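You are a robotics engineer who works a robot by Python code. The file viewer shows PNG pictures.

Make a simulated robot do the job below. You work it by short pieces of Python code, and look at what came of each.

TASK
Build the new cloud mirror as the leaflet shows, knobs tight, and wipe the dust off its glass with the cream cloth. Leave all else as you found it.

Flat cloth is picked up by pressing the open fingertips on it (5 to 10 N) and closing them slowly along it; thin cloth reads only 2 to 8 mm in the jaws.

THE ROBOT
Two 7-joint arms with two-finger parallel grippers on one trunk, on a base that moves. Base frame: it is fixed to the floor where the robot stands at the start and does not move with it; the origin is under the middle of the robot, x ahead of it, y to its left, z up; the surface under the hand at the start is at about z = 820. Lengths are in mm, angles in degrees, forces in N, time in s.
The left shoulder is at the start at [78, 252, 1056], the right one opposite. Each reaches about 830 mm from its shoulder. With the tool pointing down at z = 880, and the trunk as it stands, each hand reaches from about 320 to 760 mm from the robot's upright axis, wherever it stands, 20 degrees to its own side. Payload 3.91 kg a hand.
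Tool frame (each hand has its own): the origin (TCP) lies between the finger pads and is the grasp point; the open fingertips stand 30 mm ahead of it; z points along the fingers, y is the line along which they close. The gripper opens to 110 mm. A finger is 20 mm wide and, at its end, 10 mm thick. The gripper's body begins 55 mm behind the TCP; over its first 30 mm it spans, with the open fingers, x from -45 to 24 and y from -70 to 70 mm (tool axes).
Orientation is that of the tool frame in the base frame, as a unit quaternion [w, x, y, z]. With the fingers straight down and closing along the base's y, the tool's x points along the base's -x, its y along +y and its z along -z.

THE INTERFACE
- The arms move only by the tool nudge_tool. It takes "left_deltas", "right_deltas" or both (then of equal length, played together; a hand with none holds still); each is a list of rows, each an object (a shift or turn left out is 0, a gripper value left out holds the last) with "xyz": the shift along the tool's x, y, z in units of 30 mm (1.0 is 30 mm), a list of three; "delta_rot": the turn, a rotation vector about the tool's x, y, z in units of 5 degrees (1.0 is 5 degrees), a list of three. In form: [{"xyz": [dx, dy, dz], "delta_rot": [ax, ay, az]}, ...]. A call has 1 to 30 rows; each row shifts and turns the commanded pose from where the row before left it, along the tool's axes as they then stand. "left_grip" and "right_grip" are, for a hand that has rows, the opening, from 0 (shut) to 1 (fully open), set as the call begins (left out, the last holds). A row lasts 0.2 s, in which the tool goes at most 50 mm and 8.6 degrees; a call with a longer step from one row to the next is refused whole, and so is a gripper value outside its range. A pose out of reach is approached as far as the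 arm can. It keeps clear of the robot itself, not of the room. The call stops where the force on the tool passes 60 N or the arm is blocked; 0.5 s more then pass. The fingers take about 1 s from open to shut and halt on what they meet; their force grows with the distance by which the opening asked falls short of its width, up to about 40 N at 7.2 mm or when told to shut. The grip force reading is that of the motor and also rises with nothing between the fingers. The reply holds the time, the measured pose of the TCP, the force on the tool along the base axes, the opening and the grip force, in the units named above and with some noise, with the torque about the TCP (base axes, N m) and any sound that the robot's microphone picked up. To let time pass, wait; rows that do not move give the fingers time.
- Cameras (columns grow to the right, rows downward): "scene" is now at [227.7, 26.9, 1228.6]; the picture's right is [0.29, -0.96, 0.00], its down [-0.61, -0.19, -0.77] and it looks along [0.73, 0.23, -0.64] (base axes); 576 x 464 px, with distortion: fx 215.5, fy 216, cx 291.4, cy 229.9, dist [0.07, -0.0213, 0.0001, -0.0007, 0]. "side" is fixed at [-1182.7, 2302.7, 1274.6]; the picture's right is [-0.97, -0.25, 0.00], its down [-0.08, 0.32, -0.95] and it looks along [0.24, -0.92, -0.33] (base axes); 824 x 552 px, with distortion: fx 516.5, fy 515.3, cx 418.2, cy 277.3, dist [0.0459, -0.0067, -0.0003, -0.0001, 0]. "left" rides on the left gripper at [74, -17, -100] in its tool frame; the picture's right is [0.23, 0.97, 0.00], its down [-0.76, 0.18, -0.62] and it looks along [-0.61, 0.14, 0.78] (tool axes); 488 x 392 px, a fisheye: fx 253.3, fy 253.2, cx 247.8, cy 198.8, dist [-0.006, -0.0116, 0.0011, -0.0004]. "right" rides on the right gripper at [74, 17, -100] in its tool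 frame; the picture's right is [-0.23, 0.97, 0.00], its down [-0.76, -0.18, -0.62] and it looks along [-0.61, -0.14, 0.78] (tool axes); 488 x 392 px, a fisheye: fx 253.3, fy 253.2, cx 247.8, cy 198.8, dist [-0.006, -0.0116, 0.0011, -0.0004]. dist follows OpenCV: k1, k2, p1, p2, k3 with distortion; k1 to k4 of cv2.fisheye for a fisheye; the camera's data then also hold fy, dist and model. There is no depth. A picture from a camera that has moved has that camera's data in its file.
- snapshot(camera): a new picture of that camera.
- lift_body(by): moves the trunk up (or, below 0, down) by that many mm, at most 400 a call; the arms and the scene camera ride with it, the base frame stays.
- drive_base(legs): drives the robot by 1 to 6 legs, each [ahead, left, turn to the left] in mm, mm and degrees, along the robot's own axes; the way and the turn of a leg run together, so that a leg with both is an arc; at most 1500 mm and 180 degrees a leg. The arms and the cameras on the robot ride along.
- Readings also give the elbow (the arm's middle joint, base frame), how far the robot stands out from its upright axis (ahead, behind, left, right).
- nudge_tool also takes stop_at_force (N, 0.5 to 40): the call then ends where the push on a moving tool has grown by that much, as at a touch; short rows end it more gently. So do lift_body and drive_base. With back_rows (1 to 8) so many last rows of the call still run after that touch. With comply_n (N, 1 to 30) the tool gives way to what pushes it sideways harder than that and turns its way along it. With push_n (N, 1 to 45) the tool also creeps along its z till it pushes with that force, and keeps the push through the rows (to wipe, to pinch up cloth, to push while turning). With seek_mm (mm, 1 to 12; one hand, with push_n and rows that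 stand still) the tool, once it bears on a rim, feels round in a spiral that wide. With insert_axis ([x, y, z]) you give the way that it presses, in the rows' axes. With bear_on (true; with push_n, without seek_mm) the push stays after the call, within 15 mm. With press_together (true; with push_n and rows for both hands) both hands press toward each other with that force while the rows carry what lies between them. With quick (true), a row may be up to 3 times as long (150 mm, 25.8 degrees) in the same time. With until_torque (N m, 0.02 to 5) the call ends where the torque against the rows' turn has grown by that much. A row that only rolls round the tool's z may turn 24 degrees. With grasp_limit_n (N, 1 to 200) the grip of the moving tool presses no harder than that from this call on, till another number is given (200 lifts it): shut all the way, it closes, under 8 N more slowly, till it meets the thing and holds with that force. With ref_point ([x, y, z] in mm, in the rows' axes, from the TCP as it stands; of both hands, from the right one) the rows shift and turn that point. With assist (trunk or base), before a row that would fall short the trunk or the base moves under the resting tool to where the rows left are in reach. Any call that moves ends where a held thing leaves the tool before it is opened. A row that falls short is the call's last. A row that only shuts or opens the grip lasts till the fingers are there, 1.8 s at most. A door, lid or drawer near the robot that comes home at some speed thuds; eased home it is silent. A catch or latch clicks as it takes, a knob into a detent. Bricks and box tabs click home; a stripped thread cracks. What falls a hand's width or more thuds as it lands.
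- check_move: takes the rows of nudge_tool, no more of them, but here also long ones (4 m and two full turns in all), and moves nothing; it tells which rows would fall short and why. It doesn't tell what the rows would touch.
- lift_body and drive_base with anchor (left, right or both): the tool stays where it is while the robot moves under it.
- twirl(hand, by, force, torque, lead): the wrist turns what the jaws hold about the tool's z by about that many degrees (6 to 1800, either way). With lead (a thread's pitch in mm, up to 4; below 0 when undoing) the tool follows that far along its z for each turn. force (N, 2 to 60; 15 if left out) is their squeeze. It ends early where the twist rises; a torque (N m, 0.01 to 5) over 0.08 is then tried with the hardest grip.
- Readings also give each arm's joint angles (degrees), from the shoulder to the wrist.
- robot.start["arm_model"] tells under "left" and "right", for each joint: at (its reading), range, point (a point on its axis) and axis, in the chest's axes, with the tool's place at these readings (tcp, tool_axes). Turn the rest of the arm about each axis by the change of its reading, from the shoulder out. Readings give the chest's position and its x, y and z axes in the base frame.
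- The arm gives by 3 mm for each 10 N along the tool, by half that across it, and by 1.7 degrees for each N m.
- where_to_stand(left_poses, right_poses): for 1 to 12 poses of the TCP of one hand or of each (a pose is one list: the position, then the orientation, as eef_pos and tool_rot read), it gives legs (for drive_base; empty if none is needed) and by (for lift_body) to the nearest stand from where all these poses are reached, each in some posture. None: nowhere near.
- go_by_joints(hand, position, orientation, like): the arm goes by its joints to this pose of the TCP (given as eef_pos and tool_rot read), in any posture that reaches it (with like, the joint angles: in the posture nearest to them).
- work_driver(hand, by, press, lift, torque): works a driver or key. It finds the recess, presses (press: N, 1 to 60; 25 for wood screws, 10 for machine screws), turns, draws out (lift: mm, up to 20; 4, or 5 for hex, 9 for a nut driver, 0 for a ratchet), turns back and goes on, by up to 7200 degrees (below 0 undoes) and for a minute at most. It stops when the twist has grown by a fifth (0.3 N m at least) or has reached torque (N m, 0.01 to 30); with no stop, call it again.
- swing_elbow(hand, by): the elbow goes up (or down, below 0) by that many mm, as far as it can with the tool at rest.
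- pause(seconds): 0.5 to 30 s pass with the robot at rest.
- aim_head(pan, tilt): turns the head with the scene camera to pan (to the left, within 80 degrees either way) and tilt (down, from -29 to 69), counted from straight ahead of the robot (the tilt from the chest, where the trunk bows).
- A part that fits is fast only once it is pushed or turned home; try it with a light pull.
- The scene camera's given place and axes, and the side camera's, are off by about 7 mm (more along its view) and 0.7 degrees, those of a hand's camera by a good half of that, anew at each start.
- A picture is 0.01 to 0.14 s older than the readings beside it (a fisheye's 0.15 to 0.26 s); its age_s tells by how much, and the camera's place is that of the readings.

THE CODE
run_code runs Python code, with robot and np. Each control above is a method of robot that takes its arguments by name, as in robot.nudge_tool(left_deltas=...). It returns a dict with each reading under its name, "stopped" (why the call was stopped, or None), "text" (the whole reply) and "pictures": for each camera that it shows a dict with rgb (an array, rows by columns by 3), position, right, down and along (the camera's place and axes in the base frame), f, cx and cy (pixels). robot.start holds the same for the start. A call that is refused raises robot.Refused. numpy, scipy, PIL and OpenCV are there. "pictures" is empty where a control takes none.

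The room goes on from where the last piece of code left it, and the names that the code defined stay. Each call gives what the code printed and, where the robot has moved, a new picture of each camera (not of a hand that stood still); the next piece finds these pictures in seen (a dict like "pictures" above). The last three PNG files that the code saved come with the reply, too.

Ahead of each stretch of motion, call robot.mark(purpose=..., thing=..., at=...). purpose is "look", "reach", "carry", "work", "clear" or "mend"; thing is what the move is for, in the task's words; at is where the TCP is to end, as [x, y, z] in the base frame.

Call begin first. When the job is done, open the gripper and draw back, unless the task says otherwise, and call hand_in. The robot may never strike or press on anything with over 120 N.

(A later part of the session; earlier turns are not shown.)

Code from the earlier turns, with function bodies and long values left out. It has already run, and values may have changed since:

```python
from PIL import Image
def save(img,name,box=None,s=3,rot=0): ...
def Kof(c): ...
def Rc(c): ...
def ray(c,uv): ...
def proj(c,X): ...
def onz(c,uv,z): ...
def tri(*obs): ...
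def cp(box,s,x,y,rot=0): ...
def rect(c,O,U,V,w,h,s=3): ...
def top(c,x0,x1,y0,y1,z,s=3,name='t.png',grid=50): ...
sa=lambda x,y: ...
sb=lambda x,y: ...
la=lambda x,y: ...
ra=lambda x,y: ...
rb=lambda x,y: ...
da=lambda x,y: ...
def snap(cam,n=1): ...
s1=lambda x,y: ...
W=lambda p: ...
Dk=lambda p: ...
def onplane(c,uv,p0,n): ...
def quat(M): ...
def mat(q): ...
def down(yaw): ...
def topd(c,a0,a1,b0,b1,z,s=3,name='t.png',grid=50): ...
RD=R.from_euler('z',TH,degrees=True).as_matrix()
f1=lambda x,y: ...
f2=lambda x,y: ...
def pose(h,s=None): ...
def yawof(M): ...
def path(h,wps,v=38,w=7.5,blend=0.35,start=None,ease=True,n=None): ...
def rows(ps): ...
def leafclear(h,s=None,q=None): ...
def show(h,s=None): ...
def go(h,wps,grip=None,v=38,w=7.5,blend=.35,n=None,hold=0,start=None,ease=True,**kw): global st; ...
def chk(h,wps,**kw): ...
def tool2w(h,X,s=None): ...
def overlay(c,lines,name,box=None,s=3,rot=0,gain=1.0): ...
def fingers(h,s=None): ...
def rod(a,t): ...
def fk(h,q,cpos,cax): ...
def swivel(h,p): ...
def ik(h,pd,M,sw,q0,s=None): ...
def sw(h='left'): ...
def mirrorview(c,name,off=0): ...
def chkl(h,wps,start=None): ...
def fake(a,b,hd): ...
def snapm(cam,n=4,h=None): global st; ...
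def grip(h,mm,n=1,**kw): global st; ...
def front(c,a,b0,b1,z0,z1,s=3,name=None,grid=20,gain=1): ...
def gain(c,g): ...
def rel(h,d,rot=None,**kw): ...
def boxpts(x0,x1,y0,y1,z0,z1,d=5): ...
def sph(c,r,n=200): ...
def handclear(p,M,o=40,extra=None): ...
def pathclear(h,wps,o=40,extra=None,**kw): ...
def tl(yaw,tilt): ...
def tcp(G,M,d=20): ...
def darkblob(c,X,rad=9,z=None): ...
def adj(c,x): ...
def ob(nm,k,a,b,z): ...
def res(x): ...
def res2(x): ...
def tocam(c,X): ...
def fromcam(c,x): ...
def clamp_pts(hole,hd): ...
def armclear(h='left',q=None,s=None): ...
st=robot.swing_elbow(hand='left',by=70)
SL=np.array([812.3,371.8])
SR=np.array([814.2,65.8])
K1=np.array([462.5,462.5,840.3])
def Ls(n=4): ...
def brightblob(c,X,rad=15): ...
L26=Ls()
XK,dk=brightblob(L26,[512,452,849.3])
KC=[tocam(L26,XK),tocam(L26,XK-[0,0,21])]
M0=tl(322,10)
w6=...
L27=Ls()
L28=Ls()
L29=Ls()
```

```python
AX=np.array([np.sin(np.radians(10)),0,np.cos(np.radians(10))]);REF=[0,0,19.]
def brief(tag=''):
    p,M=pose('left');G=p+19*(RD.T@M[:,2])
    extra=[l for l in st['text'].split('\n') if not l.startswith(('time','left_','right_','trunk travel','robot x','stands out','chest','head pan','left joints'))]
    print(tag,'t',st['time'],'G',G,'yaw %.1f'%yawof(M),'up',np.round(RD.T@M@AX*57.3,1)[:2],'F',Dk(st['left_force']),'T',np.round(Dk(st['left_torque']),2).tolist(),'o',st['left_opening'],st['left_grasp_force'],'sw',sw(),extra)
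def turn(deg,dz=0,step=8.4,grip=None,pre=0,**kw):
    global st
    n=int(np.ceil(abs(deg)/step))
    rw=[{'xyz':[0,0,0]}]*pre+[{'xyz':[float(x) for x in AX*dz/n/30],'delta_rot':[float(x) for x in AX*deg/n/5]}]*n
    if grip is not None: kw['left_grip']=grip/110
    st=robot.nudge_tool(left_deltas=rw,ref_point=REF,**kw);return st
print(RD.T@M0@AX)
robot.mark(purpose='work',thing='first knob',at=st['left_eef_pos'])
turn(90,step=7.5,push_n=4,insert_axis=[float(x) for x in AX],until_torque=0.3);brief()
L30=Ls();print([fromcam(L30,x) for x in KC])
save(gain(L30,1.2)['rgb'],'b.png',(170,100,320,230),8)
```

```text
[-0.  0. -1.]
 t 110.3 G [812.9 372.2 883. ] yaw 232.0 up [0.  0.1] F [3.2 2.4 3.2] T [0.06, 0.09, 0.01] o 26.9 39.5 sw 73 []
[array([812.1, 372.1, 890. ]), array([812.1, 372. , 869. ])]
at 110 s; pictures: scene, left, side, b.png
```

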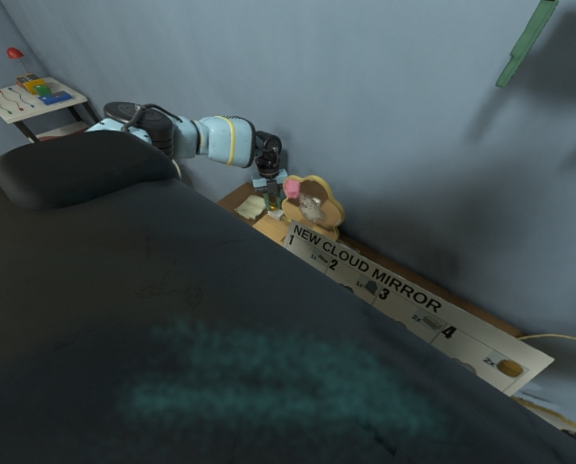

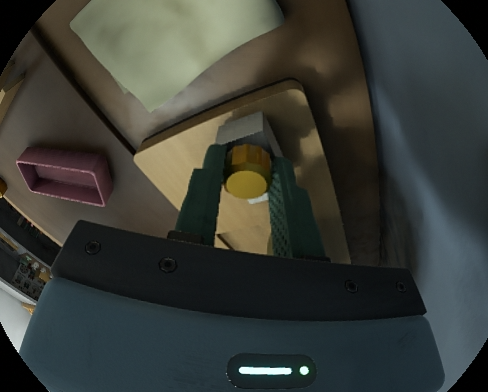

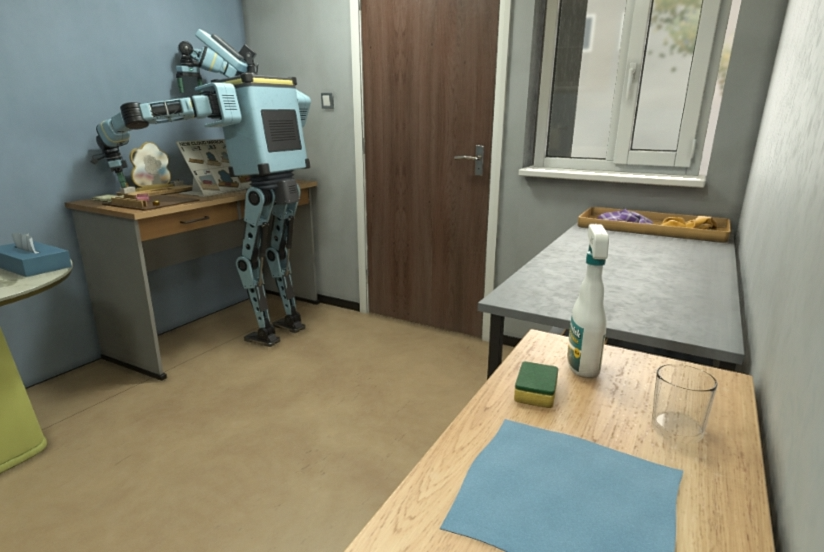

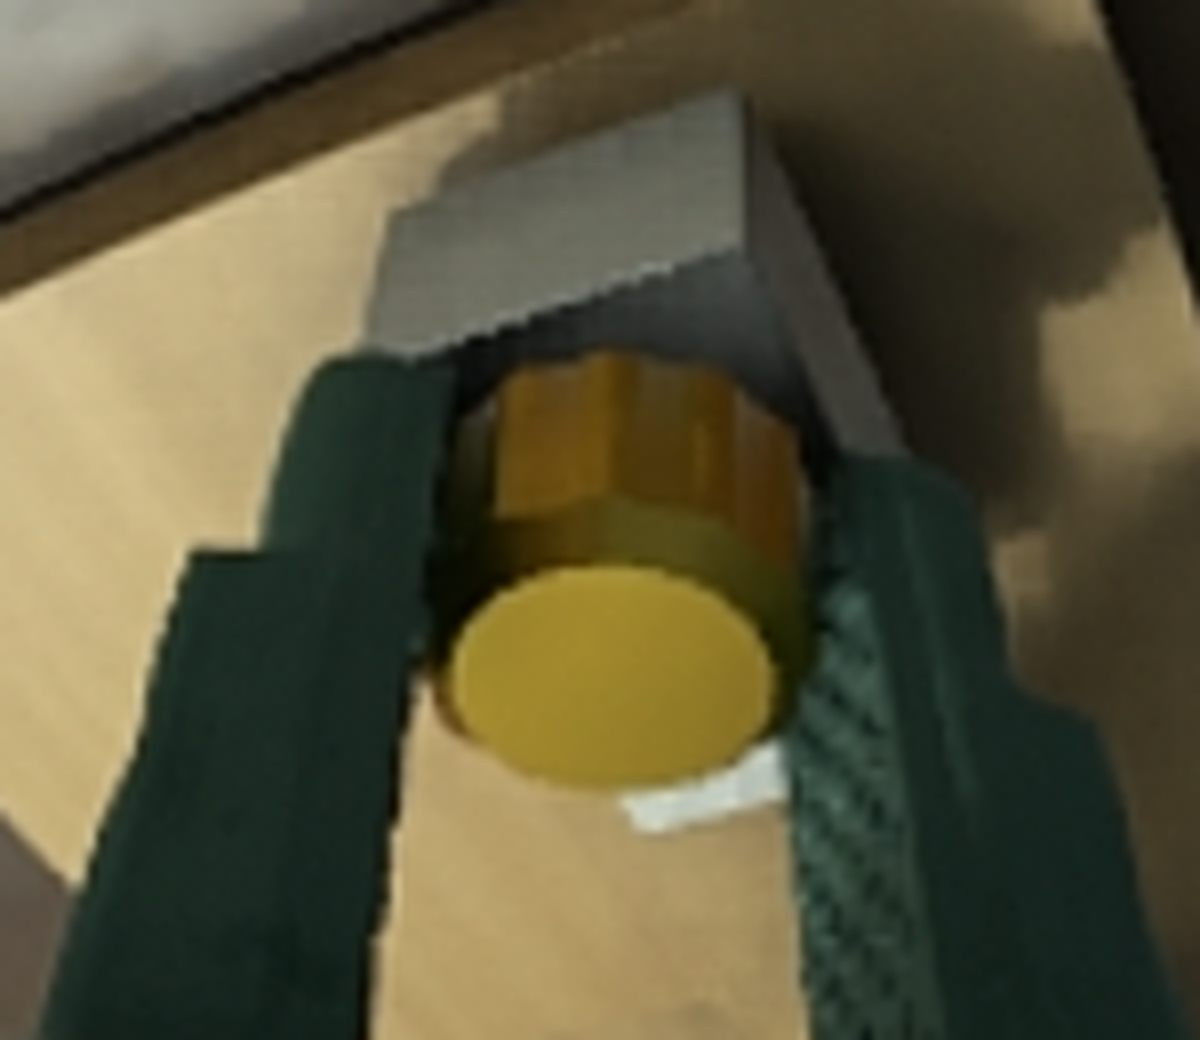

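```python
def Gnow():
    p,M=pose('left');return p+19*(RD.T@M[:,2]),yawof(M)
AXL=[float(x) for x in AX]
def stroke(y0,y1,zG,tq=0.3,step=8.4):
    global st
    G,y=Gnow()
    turn(y-y0,dz=float(np.clip((G[2]-zG)*.6-1.0,-3,1)),grip=37,pre=1)
    st=robot.nudge_tool(left_deltas=[{'xyz':[0,0,0]}],left_grip=0);brief(' shut')
    turn(Gnow()[1]-y1,step=step,push_n=3,insert_axis=AXL,until_torque=tq);brief('turn')
    return st['stopped']
for i in range(3):
    if stroke(322,232,883): break
L31=Ls();print([fromcam(L31,x) for x in KC])
save(gain(L31,1.2)['rgb'],'b.png',(170,100,320,230),8)
```

```text
shut t 114.4 G [810.6 371.3 882.7] yaw 322.2 up [0.  0.4] F [1.2 1.6 0.1] T [0.07, -0.03, 0.04] o 27.0 40.1 sw 71 []
turn t 117.0 G [813.1 371.2 881.4] yaw 231.6 up [0.1 0.1] F [5.6 2.4 1.4] T [0.08, 0.05, 0.05] o 27.0 40.0 sw 75 []
 shut t 121.5 G [810.6 371.2 882.3] yaw 321.9 up [0.2 0.1] F [ 1.4 -0.1  0.5] T [0.01, 0.02, 0.03] o 27.2 39.8 sw 73 []
turn t 124.0 G [811.  371.5 881.5] yaw 232.2 up [ 0.2 -0.1] F [4.4 1.2 2.4] T [0.02, 0.05, 0.04] o 27.2 40.1 sw 77 []
 shut t 128.1 G [809.4 370.4 883.6] yaw 322.2 up [0.1 0.1] F [-0.2  0.1  0. ] T [-0.02, -0.01, 0.01] o 27.1 40.2 sw 76 []
turn t 130.7 G [812.1 371.2 882.8] yaw 231.8 up [0.4 0.1] F [4.8 2.5 3.9] T [0.06, 0.08, 0.05] o 27.1 39.9 sw 79 []
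[array([812.3, 371.3, 890. ]), array([812.3, 371.2, 869. ])]
at 131 s; pictures: scene, side, b.png
```

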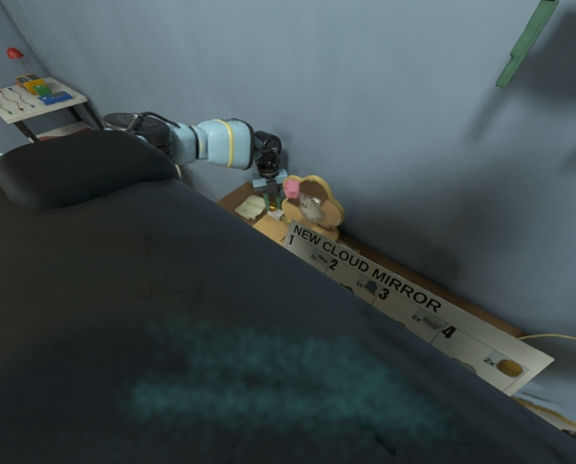

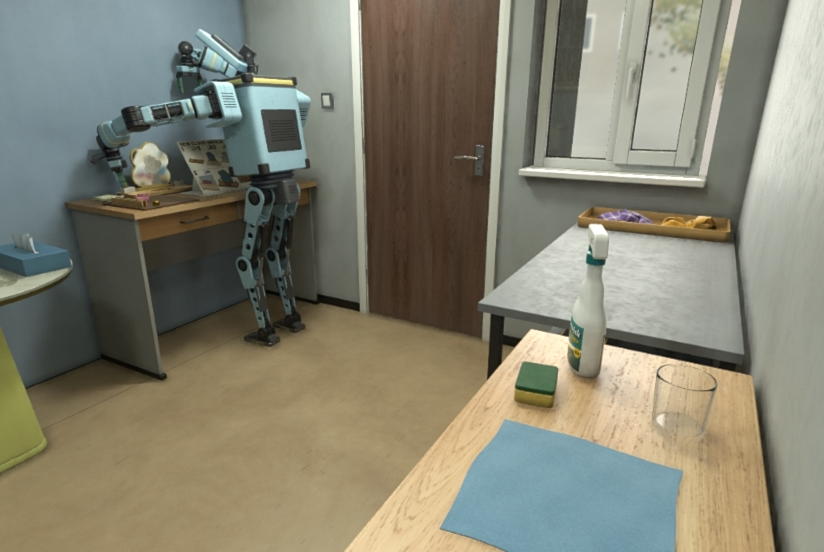

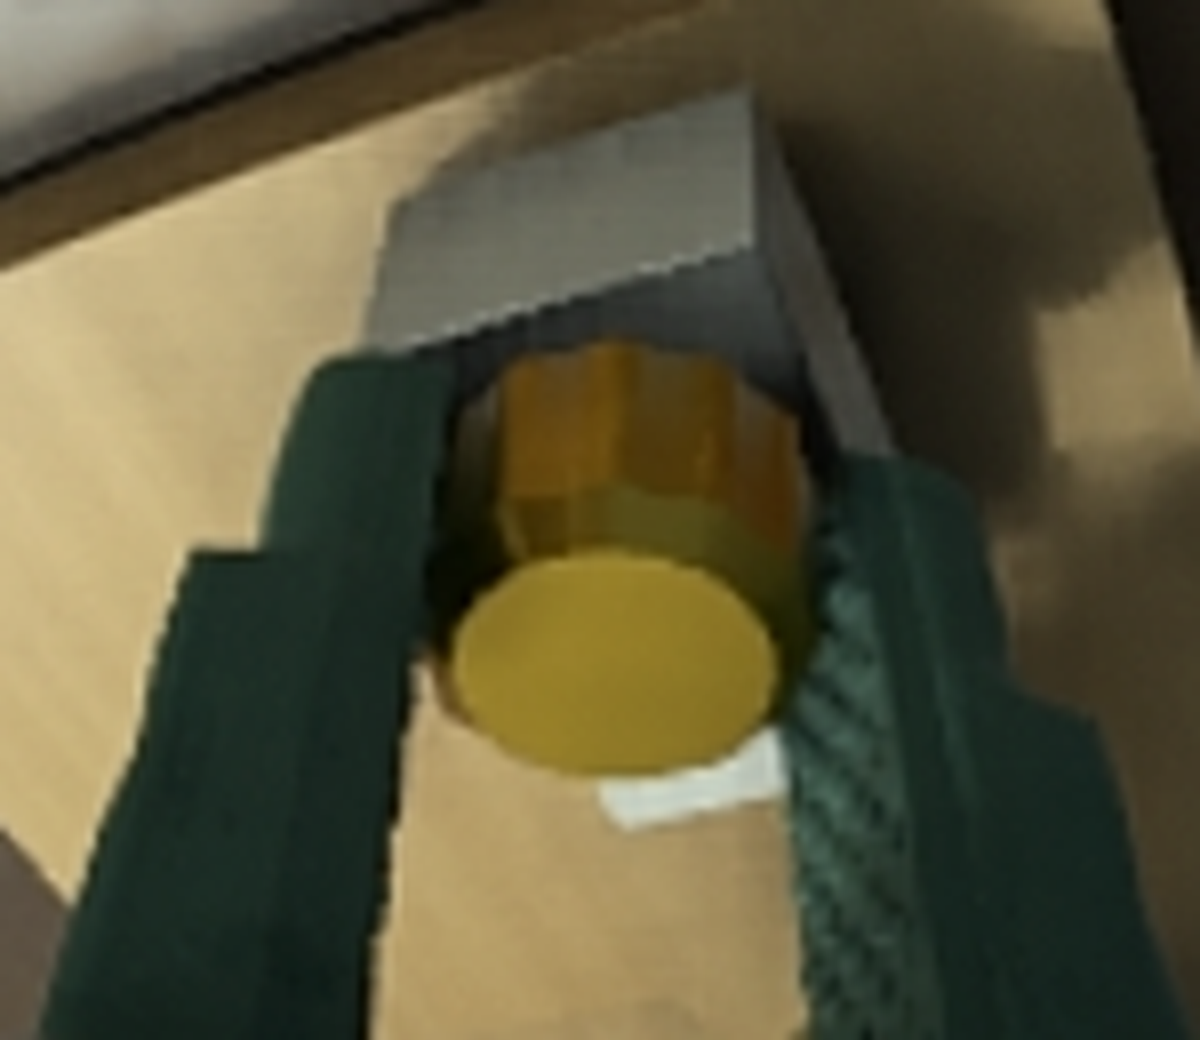

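```python
def stroke(y0,y1,zG,tq=0.3,step=8.4,shift=(0,0)):
    global st
    G,y=Gnow();M=pose('left')[1]
    deg=y-y0;n=int(np.ceil(abs(deg)/8.4));dz=float(np.clip((G[2]-zG)*.6-1.0,-3,1))
    rw=[{'xyz':[float(x) for x in M.T@W([*shift,0])/30]}]+[{'xyz':[float(x) for x in AX*dz/n/30],'delta_rot':[float(x) for x in AX*deg/n/5]}]*n
    st=robot.nudge_tool(left_deltas=rw,ref_point=REF,left_grip=37/110)
    if st['stopped']: brief('back');return st['stopped']
    st=robot.nudge_tool(left_deltas=[{'xyz':[0,0,0]}],left_grip=0);brief(' shut')
    turn(Gnow()[1]-y1,step=step,push_n=3,insert_axis=AXL,until_torque=tq);brief('turn')
    return st['stopped']
for i in range(8):
    if stroke(322,232,882.5,shift=(0.6,0.3) if i==0 else (0,0)): break
L31=Ls();print([fromcam(L31,x) for x in KC])
save(gain(L31,1.2)['rgb'],'b.png',(170,100,320,230),8)
```

```text
shut t 134.8 G [810.6 370.5 882. ] yaw 322.1 up [0.  0.2] F [-0.5 -0.9  1. ] T [-0.01, 0.05, -0.02] o 27.1 39.8 sw 77 []
turn t 137.5 G [812.6 371.5 882.5] yaw 231.7 up [ 0.2 -0.1] F [3.4 0.  2.3] T [0.05, 0.12, 0.04] o 27.1 40.0 sw 81 []
 shut t 142.0 G [809.6 370.4 882.3] yaw 322.3 up [0.2 0.1] F [ 0.2 -0.8  0.6] T [0.05, 0.02, -0.02] o 26.9 40.2 sw 79 []
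turn t 144.7 G [812.8 370.6 883.2] yaw 231.6 up [ 0.1 -0.1] F [ 2.7 -0.7  2.8] T [-0.03, -0.05, 0.01] o 26.9 40.3 sw 82 []
 shut t 148.3 G [810.2 371.3 881.9] yaw 322.4 up [-0.1  0.3] F [-1.7 -0.3  1.1] T [-0.02, -0.0, -0.03] o 26.8 40.7 sw 81 []
turn t 150.9 G [811.6 370.6 881.3] yaw 231.8 up [ 0.3 -0.1] F [ 2.7 -0.1  2.2] T [0.0, 0.1, 0.0] o 26.8 40.3 sw 84 []
 shut t 155.0 G [810.9 369.4 881.2] yaw 322.2 up [-0.1 -0.1] F [-1.3 -0.6  0.9] T [-0.02, -0.0, 0.0] o 27.1 39.8 sw 82 []
turn t 157.6 G [812.5 371.  881.6] yaw 231.7 up [-0.2 -0.1] F [ 4.2 -0.6  2.3] T [0.04, -0.09, 0.04] o 27.1 40.1 sw 85 []
 shut t 161.7 G [810.3 371.3 880.7] yaw 322.4 up [-0.3 -0.1] F [-0.1 -0.4 -0.3] T [-0.08, -0.04, 0.02] o 26.8 39.9 sw 84 []
turn t 164.2 G [811.8 371.7 882.6] yaw 231.7 up [-0.1  0.2] F [ 4.  -0.2  2.1] T [0.04, 0.02, 0.03] o 26.8 39.7 sw 87 []
 shut t 168.3 G [809.9 371.4 880.9] yaw 322.1 up [0.1 0. ] F [-1.9 -1.2  0.6] T [-0.03, -0.01, 0.04] o 27.1 40.0 sw 86 []
turn t 171.0 G [813.3 371.1 880.5] yaw 231.6 up [ 0.  -0.1] F [ 5.6 -0.1  4.3] T [-0.01, 0.07, 0.05] o 27.1 40.2 sw 90 []
 shut t 175.4 G [809.2 370.9 881.2] yaw 322.4 up [0.2 0.1] F [-2.2 -3.5 -0.8] T [-0.02, 0.09, -0.03] o 27.2 40.3 sw 88 []
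turn t 178.1 G [813.2 371.8 879.4] yaw 231.6 up [ 0.1 -0.1] F [ 5.6 -1.6  2.4] T [0.05, 0.05, 0.07] o 27.2 40.0 sw 92 []
 shut t 182.0 G [810.1 371.  882.9] yaw 321.9 up [0.1 0. ] F [-1.6 -1.6  1.1] T [-0.01, 0.02, -0.02] o 27.3 40.1 sw 90 []
turn t 184.6 G [812.1 372.6 882.2] yaw 232.2 up [ 0.1 -0.1] F [ 4.6 -0.7  3.2] T [0.02, 0.1, 0.06] o 27.3 39.9 sw 93 []
[array([811.6, 372.7, 891.2]), array([811.6, 372.6, 870.2])]
at 185 s; pictures: scene, side, b.png
```

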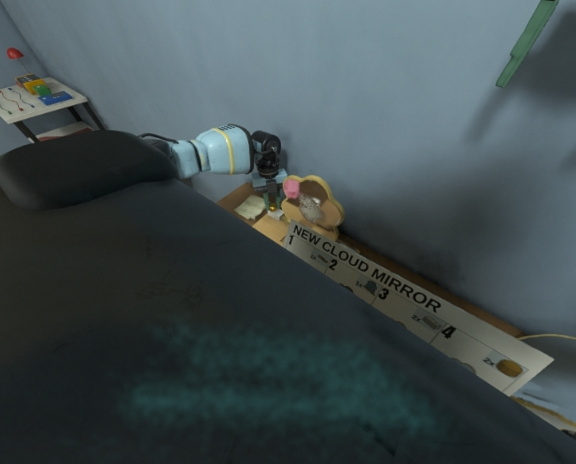

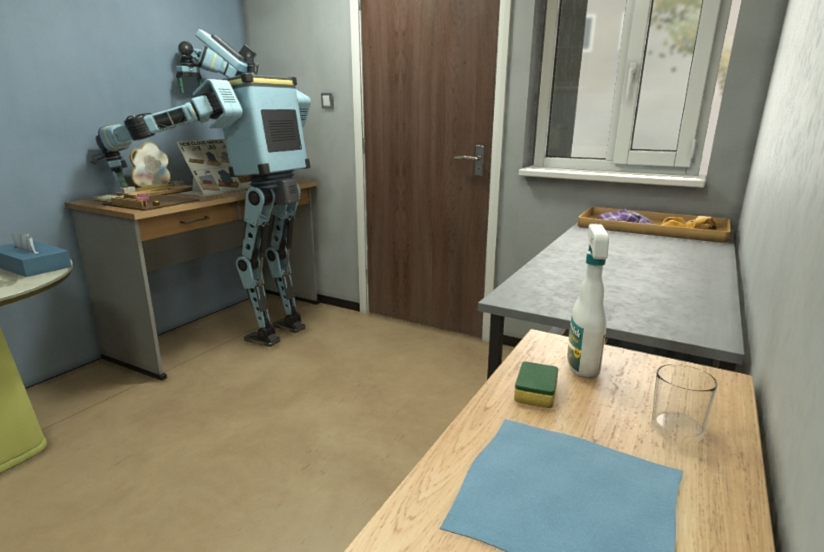

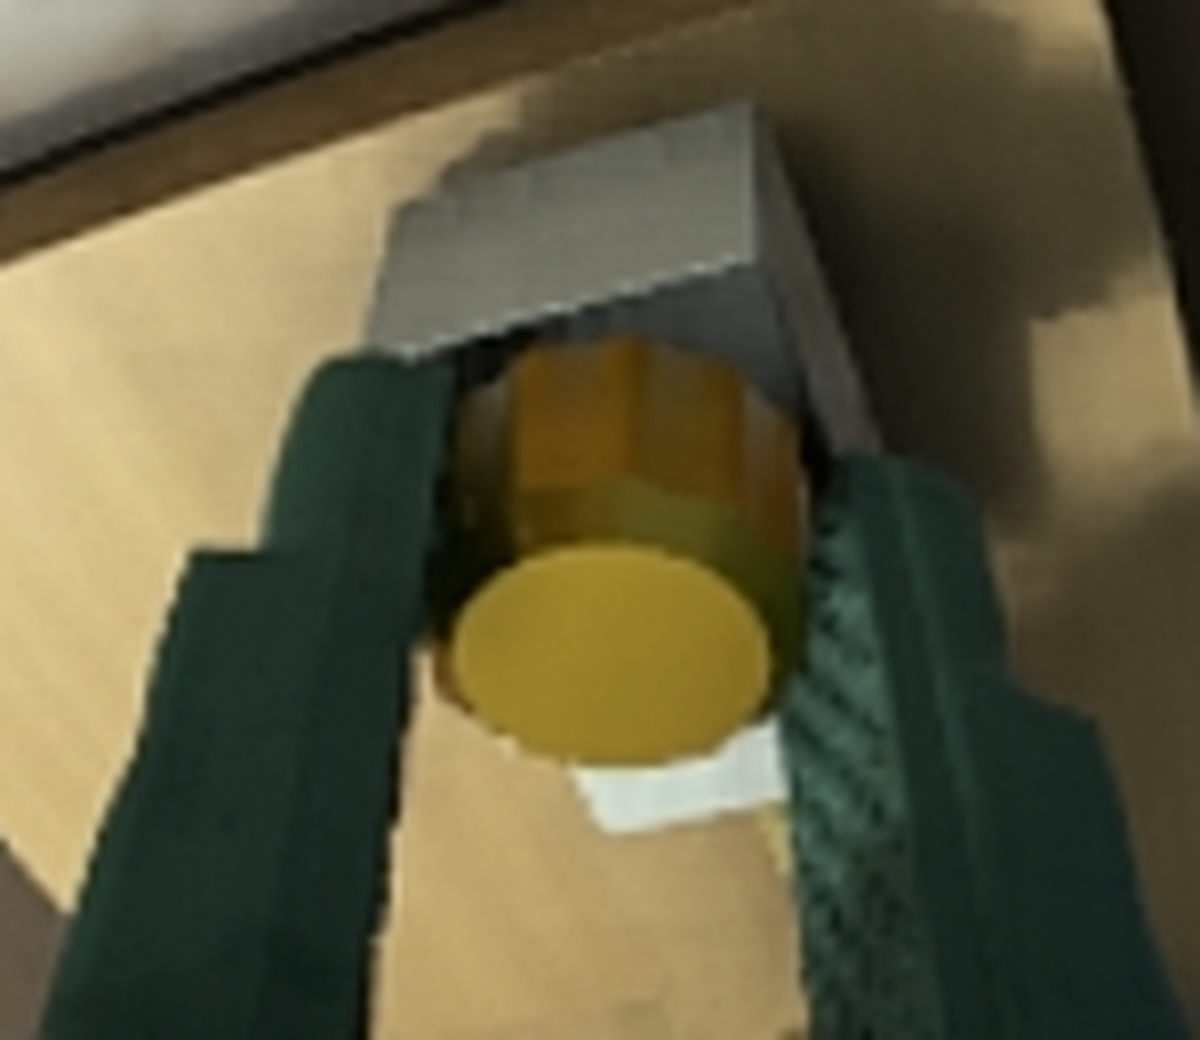

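```python
for i in range(8):
    if stroke(322,232,882,shift=(0.2,-0.15) if i==0 else (0,0)): break
L31=Ls();print([fromcam(L31,x) for x in KC])
save(gain(L31,1.2)['rgb'],'b.png',(170,100,320,230),8)
```

```text
shut t 188.7 G [808.5 372.6 881.3] yaw 321.8 up [-0.  0.] F [-2.3 -1.7 -0.4] T [-0.04, -0.02, -0.05] o 27.1 39.7 sw 92 []
turn t 191.2 G [813.9 372.4 880.9] yaw 232.3 up [0.2 0. ] F [ 3.9 -1.8  2.9] T [-0.01, 0.08, 0.06] o 27.1 40.4 sw 95 []
 shut t 195.4 G [810.3 371.6 881.3] yaw 321.9 up [0.1 0. ] F [-1.9 -1.4 -0.1] T [-0.06, -0.02, -0.04] o 27.3 39.6 sw 93 []
turn t 198.0 G [813.9 372.2 881.6] yaw 232.1 up [ 0.1 -0.1] F [ 5.6 -1.2  2.4] T [0.03, 0.03, 0.06] o 27.3 40.0 sw 96 []
 shut t 202.0 G [809.2 371.  881.1] yaw 321.9 up [ 0.2 -0. ] F [-2.6 -1.9  0.1] T [0.0, 0.04, -0.03] o 27.0 40.2 sw 95 []
turn t 204.6 G [813.5 373.1 880.7] yaw 231.9 up [ 0.1 -0.1] F [ 4.3 -1.7  2.5] T [0.07, 0.1, 0.06] o 27.0 39.8 sw 98 []
 shut t 208.7 G [808.2 371.5 881.3] yaw 322.1 up [ 0.1 -0.2] F [-2.9 -3.2  0.9] T [-0.08, 0.0, -0.01] o 27.0 39.8 sw 96 []
turn t 211.4 G [812.1 373.1 881. ] yaw 232.1 up [ 0.1 -0. ] F [ 4.9 -2.5  1.4] T [0.05, 0.08, 0.19] o 27.0 39.9 sw 99 []
 shut t 215.6 G [808.4 372.3 880.4] yaw 321.7 up [0.1 0. ] F [-2.6 -2.8  0.5] T [-0.07, 0.01, 0.02] o 27.0 39.6 sw 97 []
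turn t 216.8 G [809.6 372.5 879.3] yaw 308.4 up [ 0.1 -0.3] F [-0.3 -1.3  0. ] T [0.09, -0.11, -0.05] o 27.0 40.6 sw 97 ['stopped in row 3 (left hand): the torque grew by the amount asked; the commanded pose is now the measured one']
[array([810. , 371.5, 888.4]), array([810.1, 371.4, 867.4])]
at 217 s; pictures: scene, left, side, b.png
```

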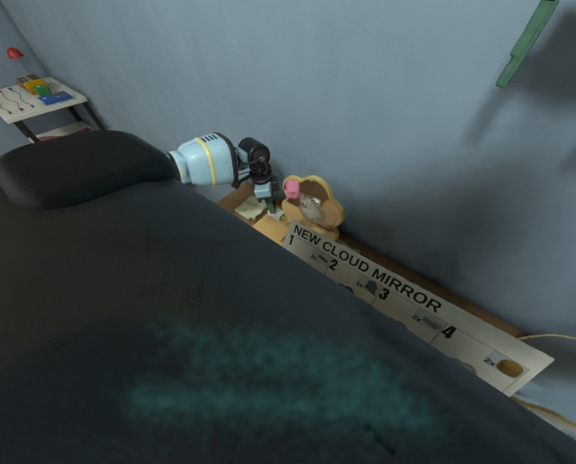

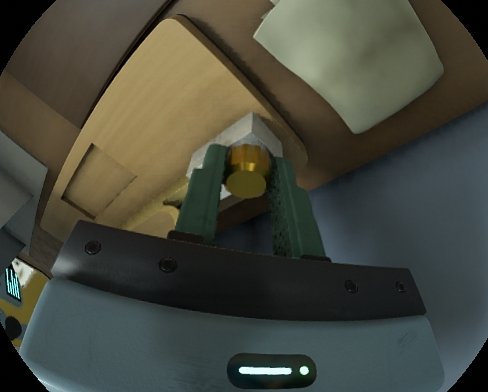

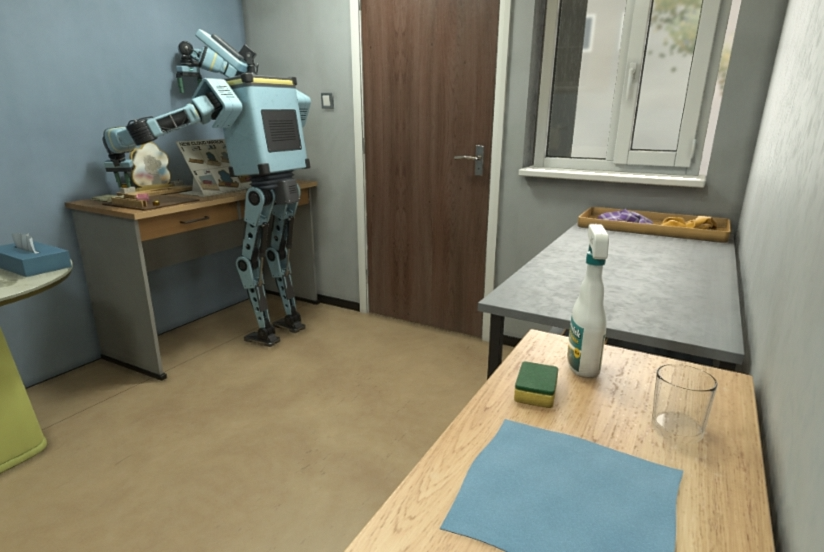

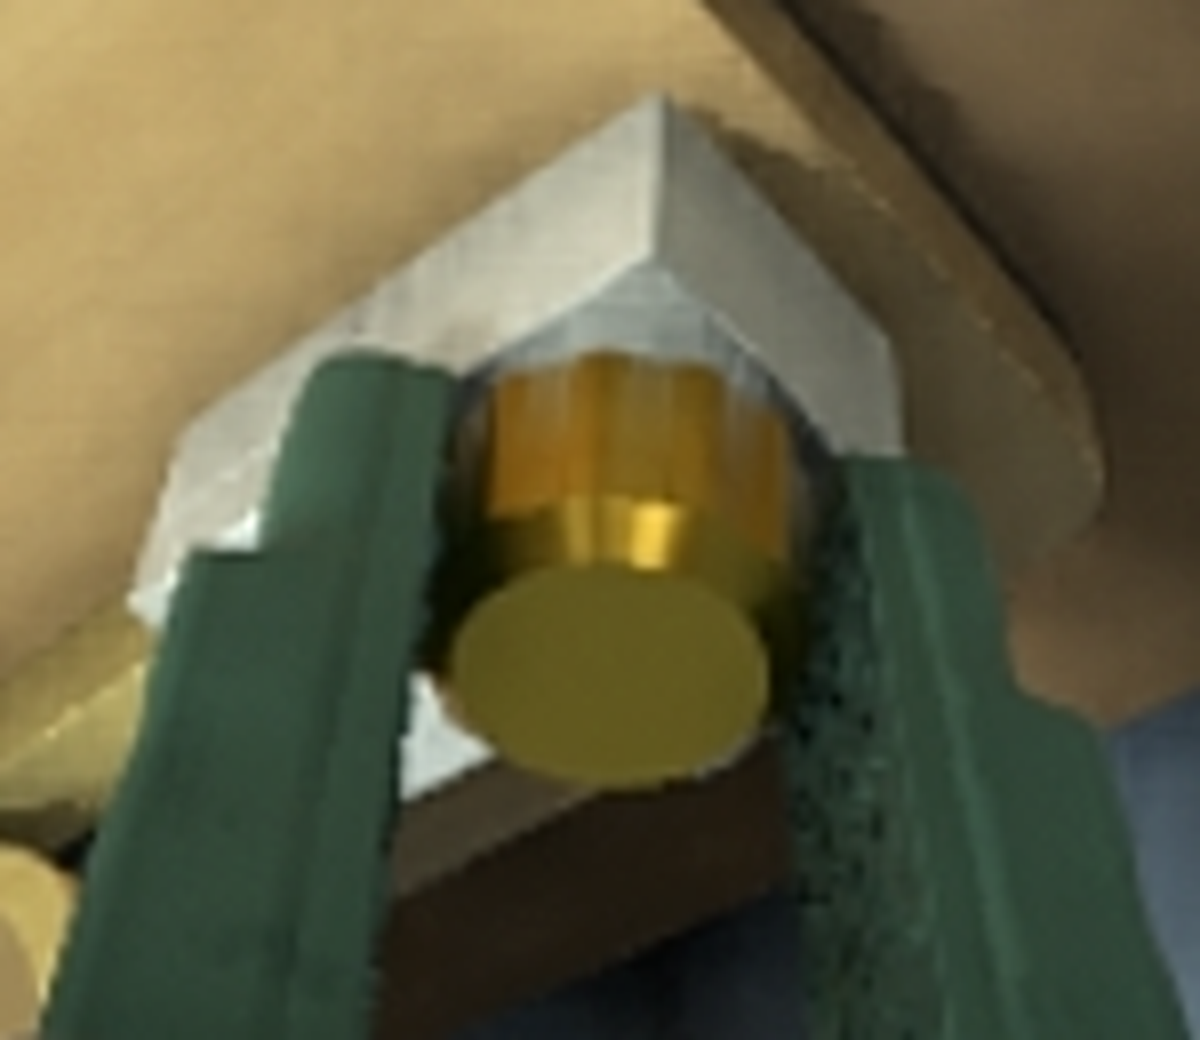

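```python
def snug(target=0.6,stepdeg=5,nmax=8):
    for i in range(nmax):
        turn(stepdeg,step=2.5,dz=0.02);brief('snug')
        if st['stopped'] or st['left_torque'][2]>target: break
snug(0.55,5,5)
L31=Ls();save(gain(L31,1.2)['rgb'],'b.png',(170,100,320,230),8)
```

```text
snug t 217.4 G [809.6 372.9 879.3] yaw 304.5 up [ 0.2 -0.3] F [-2.1  1.7  0.2] T [0.05, 0.01, 0.34] o 27.0 39.6 sw 98 []
snug t 218.1 G [809.7 373.6 881.4] yaw 299.4 up [-0.1 -0.1] F [-1.8  1.  -0.4] T [-0.01, 0.03, 0.32] o 27.0 39.6 sw 98 []
snug t 218.8 G [810.8 372.2 879.8] yaw 294.3 up [ 0.2 -0.4] F [-1.3  0.2 -0.1] T [0.02, -0.01, 0.29] o 27.0 39.9 sw 98 []
snug t 219.5 G [809.  372.8 880.2] yaw 289.5 up [-0.  -0.4] F [-3.6  1.2  1.3] T [0.01, -0.07, 0.36] o 26.9 40.4 sw 98 []
snug t 220.2 G [811.6 372.7 880.2] yaw 284.6 up [ 0.1 -0.3] F [ 2.1  1.6 -0.6] T [0.01, 0.0, 0.41] o 26.8 39.9 sw 99 []
at 220 s; pictures: scene, left, side, b.png
```

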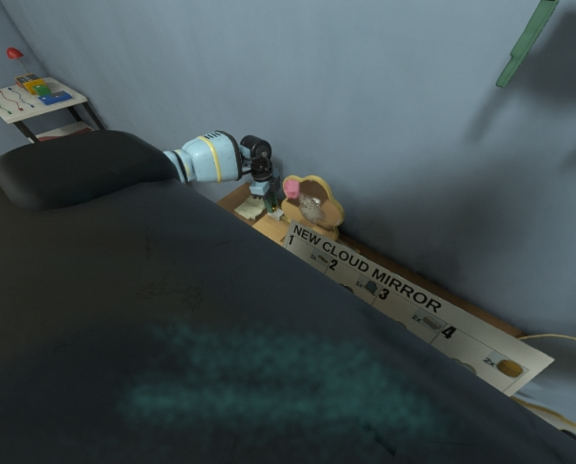

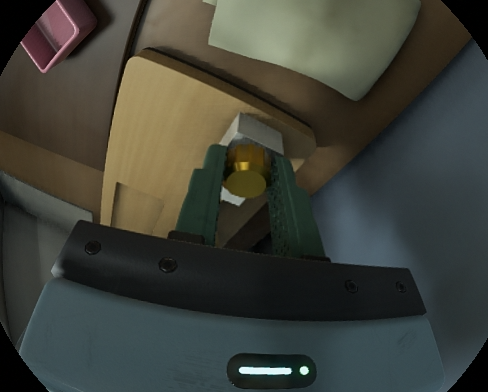

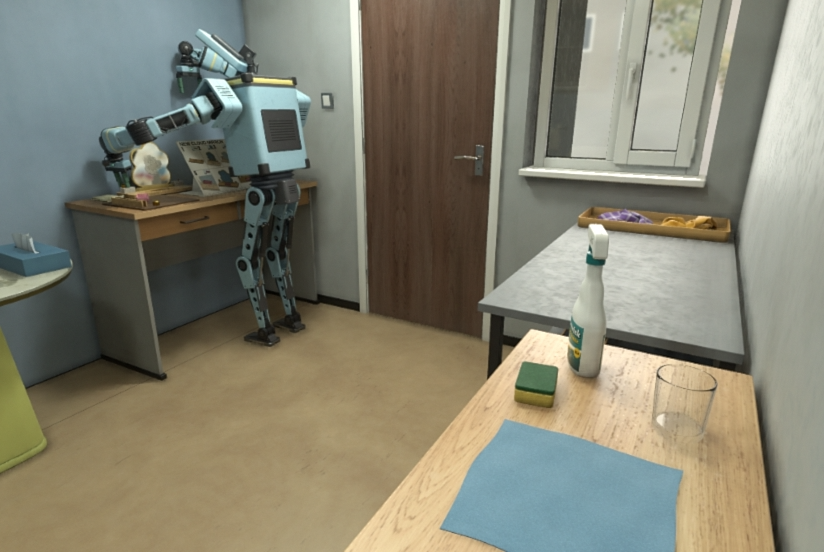

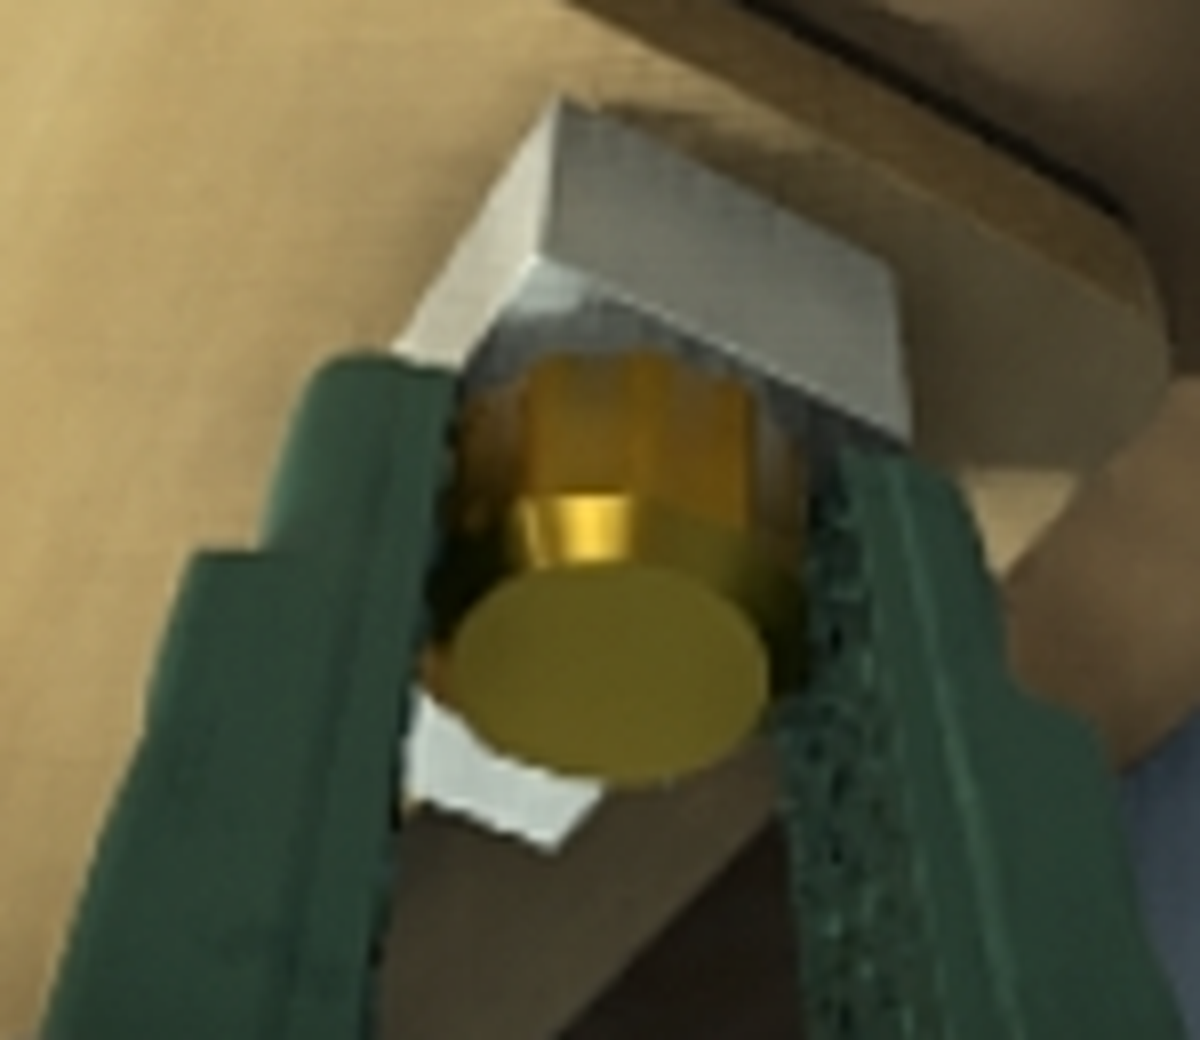

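```python
ims=[L31]
for i in range(3):
    turn(4,step=2,dz=0.0);brief('snug');ims.append(Ls())
    if st['left_torque'][2]>0.6: break
Image.fromarray(np.hstack([topd(gain(c,1.3),790,835,350,395,884,8,None,0) for c in ims])).save('a.png')
save(gain(ims[-1],1.2)['rgb'],'b.png',(170,100,320,230),8)
```

```text
snug t 220.9 G [811.7 372.8 880.2] yaw 280.1 up [ 0.2 -0.4] F [ 1.3  1.3 -0.3] T [0.02, 0.0, 0.27] o 26.4 39.7 sw 99 []
snug t 221.7 G [811.1 372.8 880.9] yaw 276.4 up [ 0.2 -0.4] F [3.1 1.6 0.4] T [0.0, -0.02, 0.48] o 26.5 39.9 sw 99 []
snug t 222.3 G [811.2 372.7 880.9] yaw 272.8 up [ 0.1 -0.3] F [2.2 0.2 0.5] T [-0.04, -0.14, 0.63] o 26.7 40.3 sw 99 []
at 222 s; pictures: scene, left, side, a.png, b.png
```

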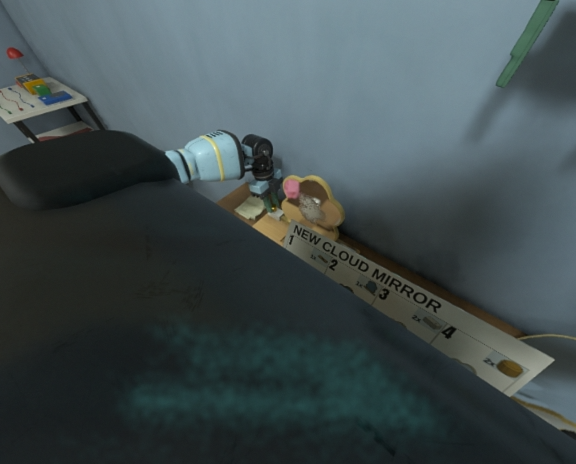

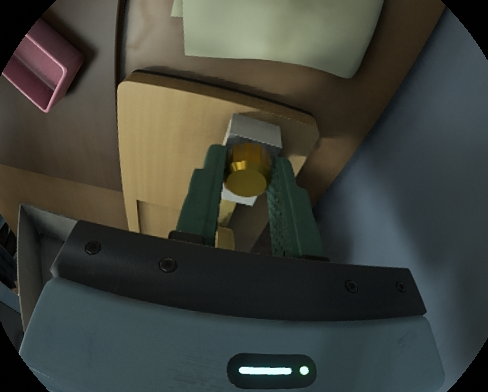

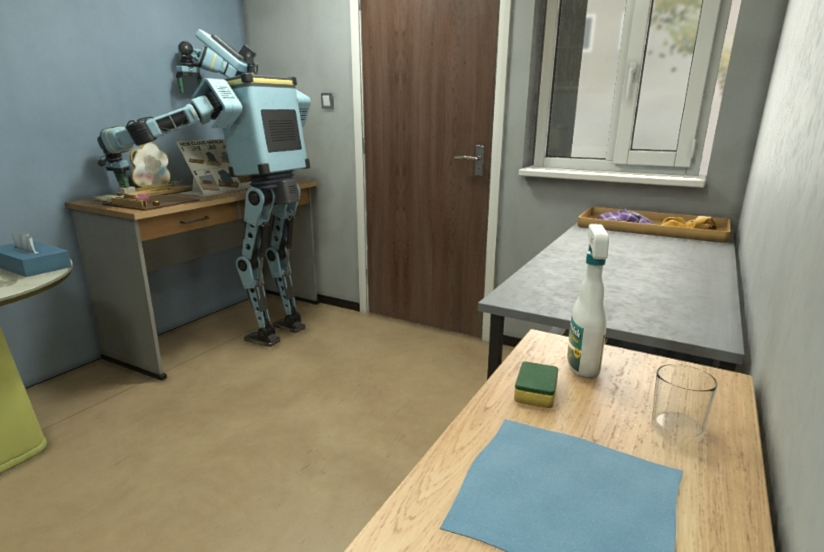

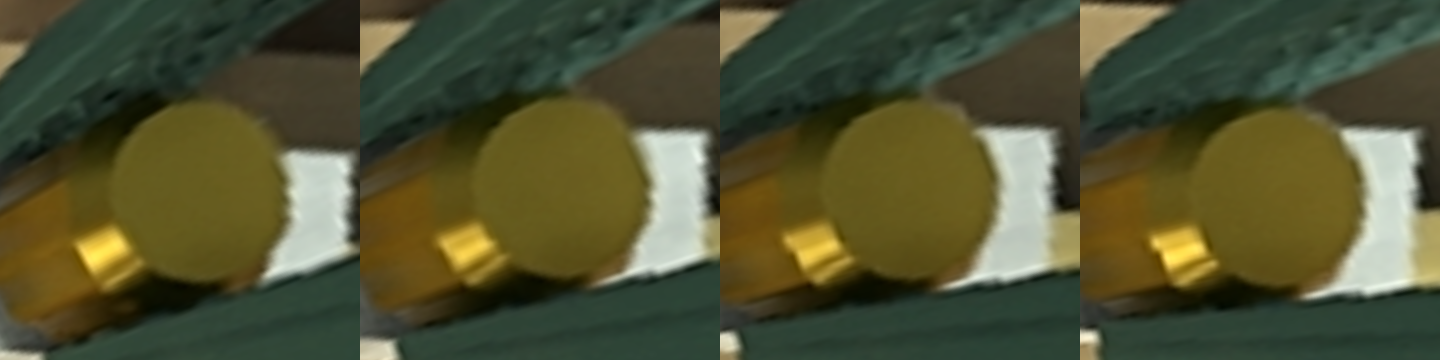

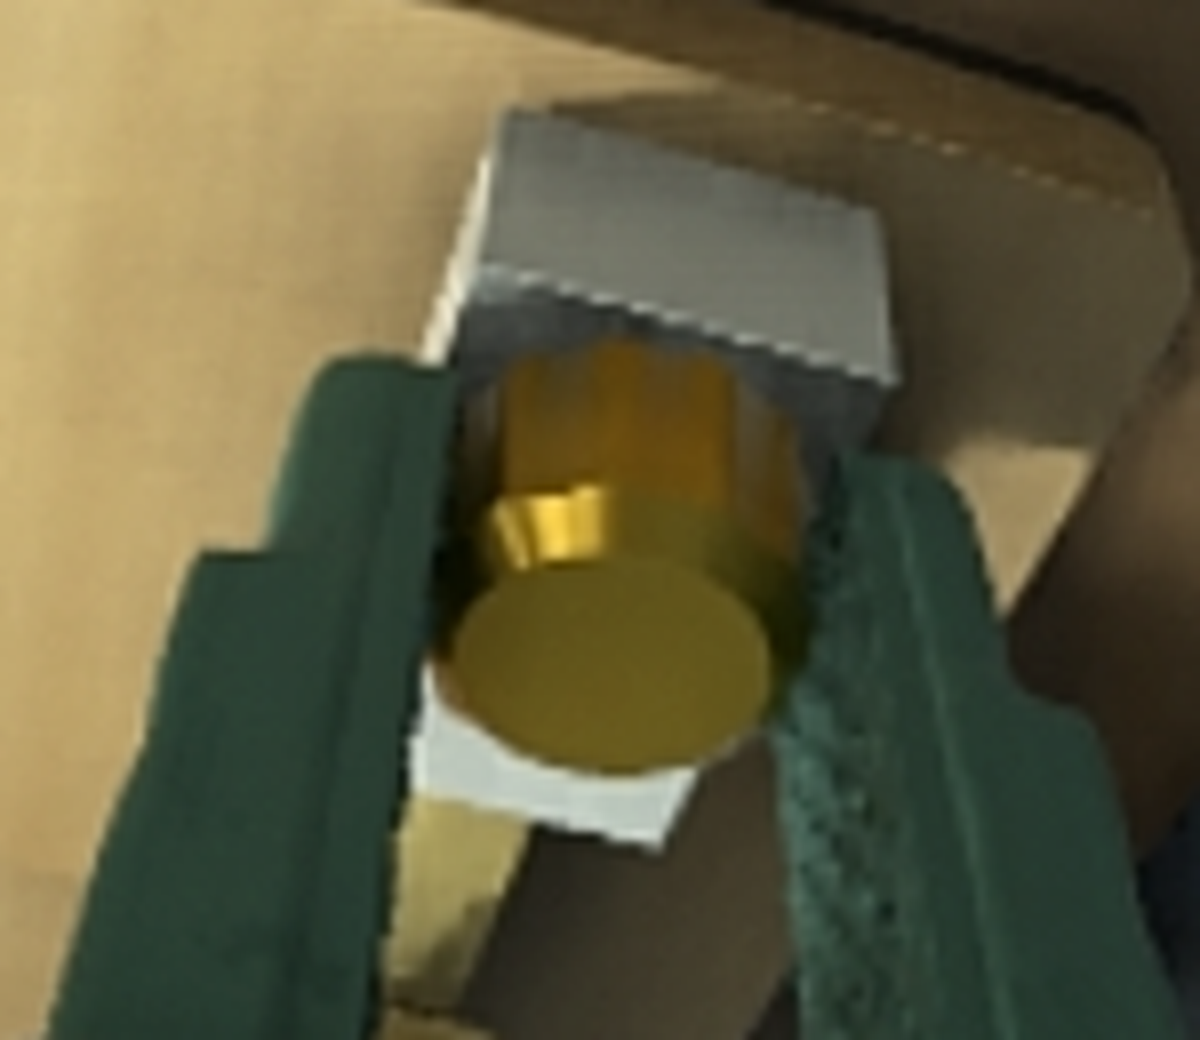

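```python
robot.mark(purpose='clear',thing='first knob',at=list(W(tcp([*SL,925],tl(273,10)))))
grip('left',44,1)
MK=tl(128,10)
w7=[(tcp([808,378,925],tl(272,10)),tl(272,10)),(tcp([750,420,935],tl(245,10)),tl(245,10)),(tcp([560,460,930],tl(165,10)),tl(165,10)),(tcp([462,462.6,886],MK),MK)]
pathclear('left',w7,o=44)
M1=tl(108,10)
w8=[(tcp([470,460,900],tl(125,10)),tl(125,10)),(tcp([600,400,990],tl(110,10)),tl(110,10)),(tcp([720,290,1075],tl(98,10)),tl(98,10)),(tcp([750,120,1075],tl(96,10)),tl(96,10)),(tcp([804,48,1040],tl(100,10)),tl(100,10)),(tcp([812,58,960],M1),M1),(tcp([*SR,915],M1),M1)]
chkl('left',w7+[(tcp(K1,MK),MK)]+w8+[(tcp([*SR,880],M1),M1),(tcp([*SR,880],tl(35,10)),tl(35,10))])
robot.mark(purpose='reach',thing='second knob',at=list(W(tcp(K1,MK))))
go('left',w7,hold=3);print(sw())
L32=Ls();XK,dk=brightblob(L32,[462,462.6,848.3]);print(XK,dk,L32['tcp'])
topd(gain(L32,1.3),420,510,420,510,848.3,9,'a.png',10);
```

```text
left t 223.1 pos [810.2 376.5 899.2] yaw 271.7 z-axis [  0.4 -10.3 -56.4] F [ 0.3 -0.1  0.7] T [0.0, 0.0, 0.0] open 44.6 0.0 
   q [58.5, 56.9, -59.5, 72.5, -98.0, 78.7, 101.4] elbow [ 506.7  442.6 1144.5] leaf 195 stopped None
   > left joints allow a turn about the tool's z of: [270.0, -70.0]
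rows 22 
 mirror [28, 27, 34, 43, 56, 62, 65, 73, 87, 101, 110, 123, 138, 157, 166, 167, 170, 177, 187, 201, 219, 241, 253] 
 leaflet 210 wall 32 lowest 867
every row is in reach
left t 228.2 pos [464.7 458.2 906. ] yaw 127.9 z-axis [ -5.8   7.9 -56.4] F [-0.8  0.2 -0.1] T [0.01, 0.03, -0.01] open 44.6 0.2 
   q [37.0, 108.9, -81.6, 127.5, -115.4, 50.1, -19.0] elbow [ 300.1  504.1 1329. ] leaf 255 stopped None
   > left joints allow a turn about the tool's z of: [160.0, -200.0]
45
[462.9 460.8 848.3] 23.108827008764553 [465.4 460.1 906.5]
at 228 s; pictures: scene, left, side, a.png
```

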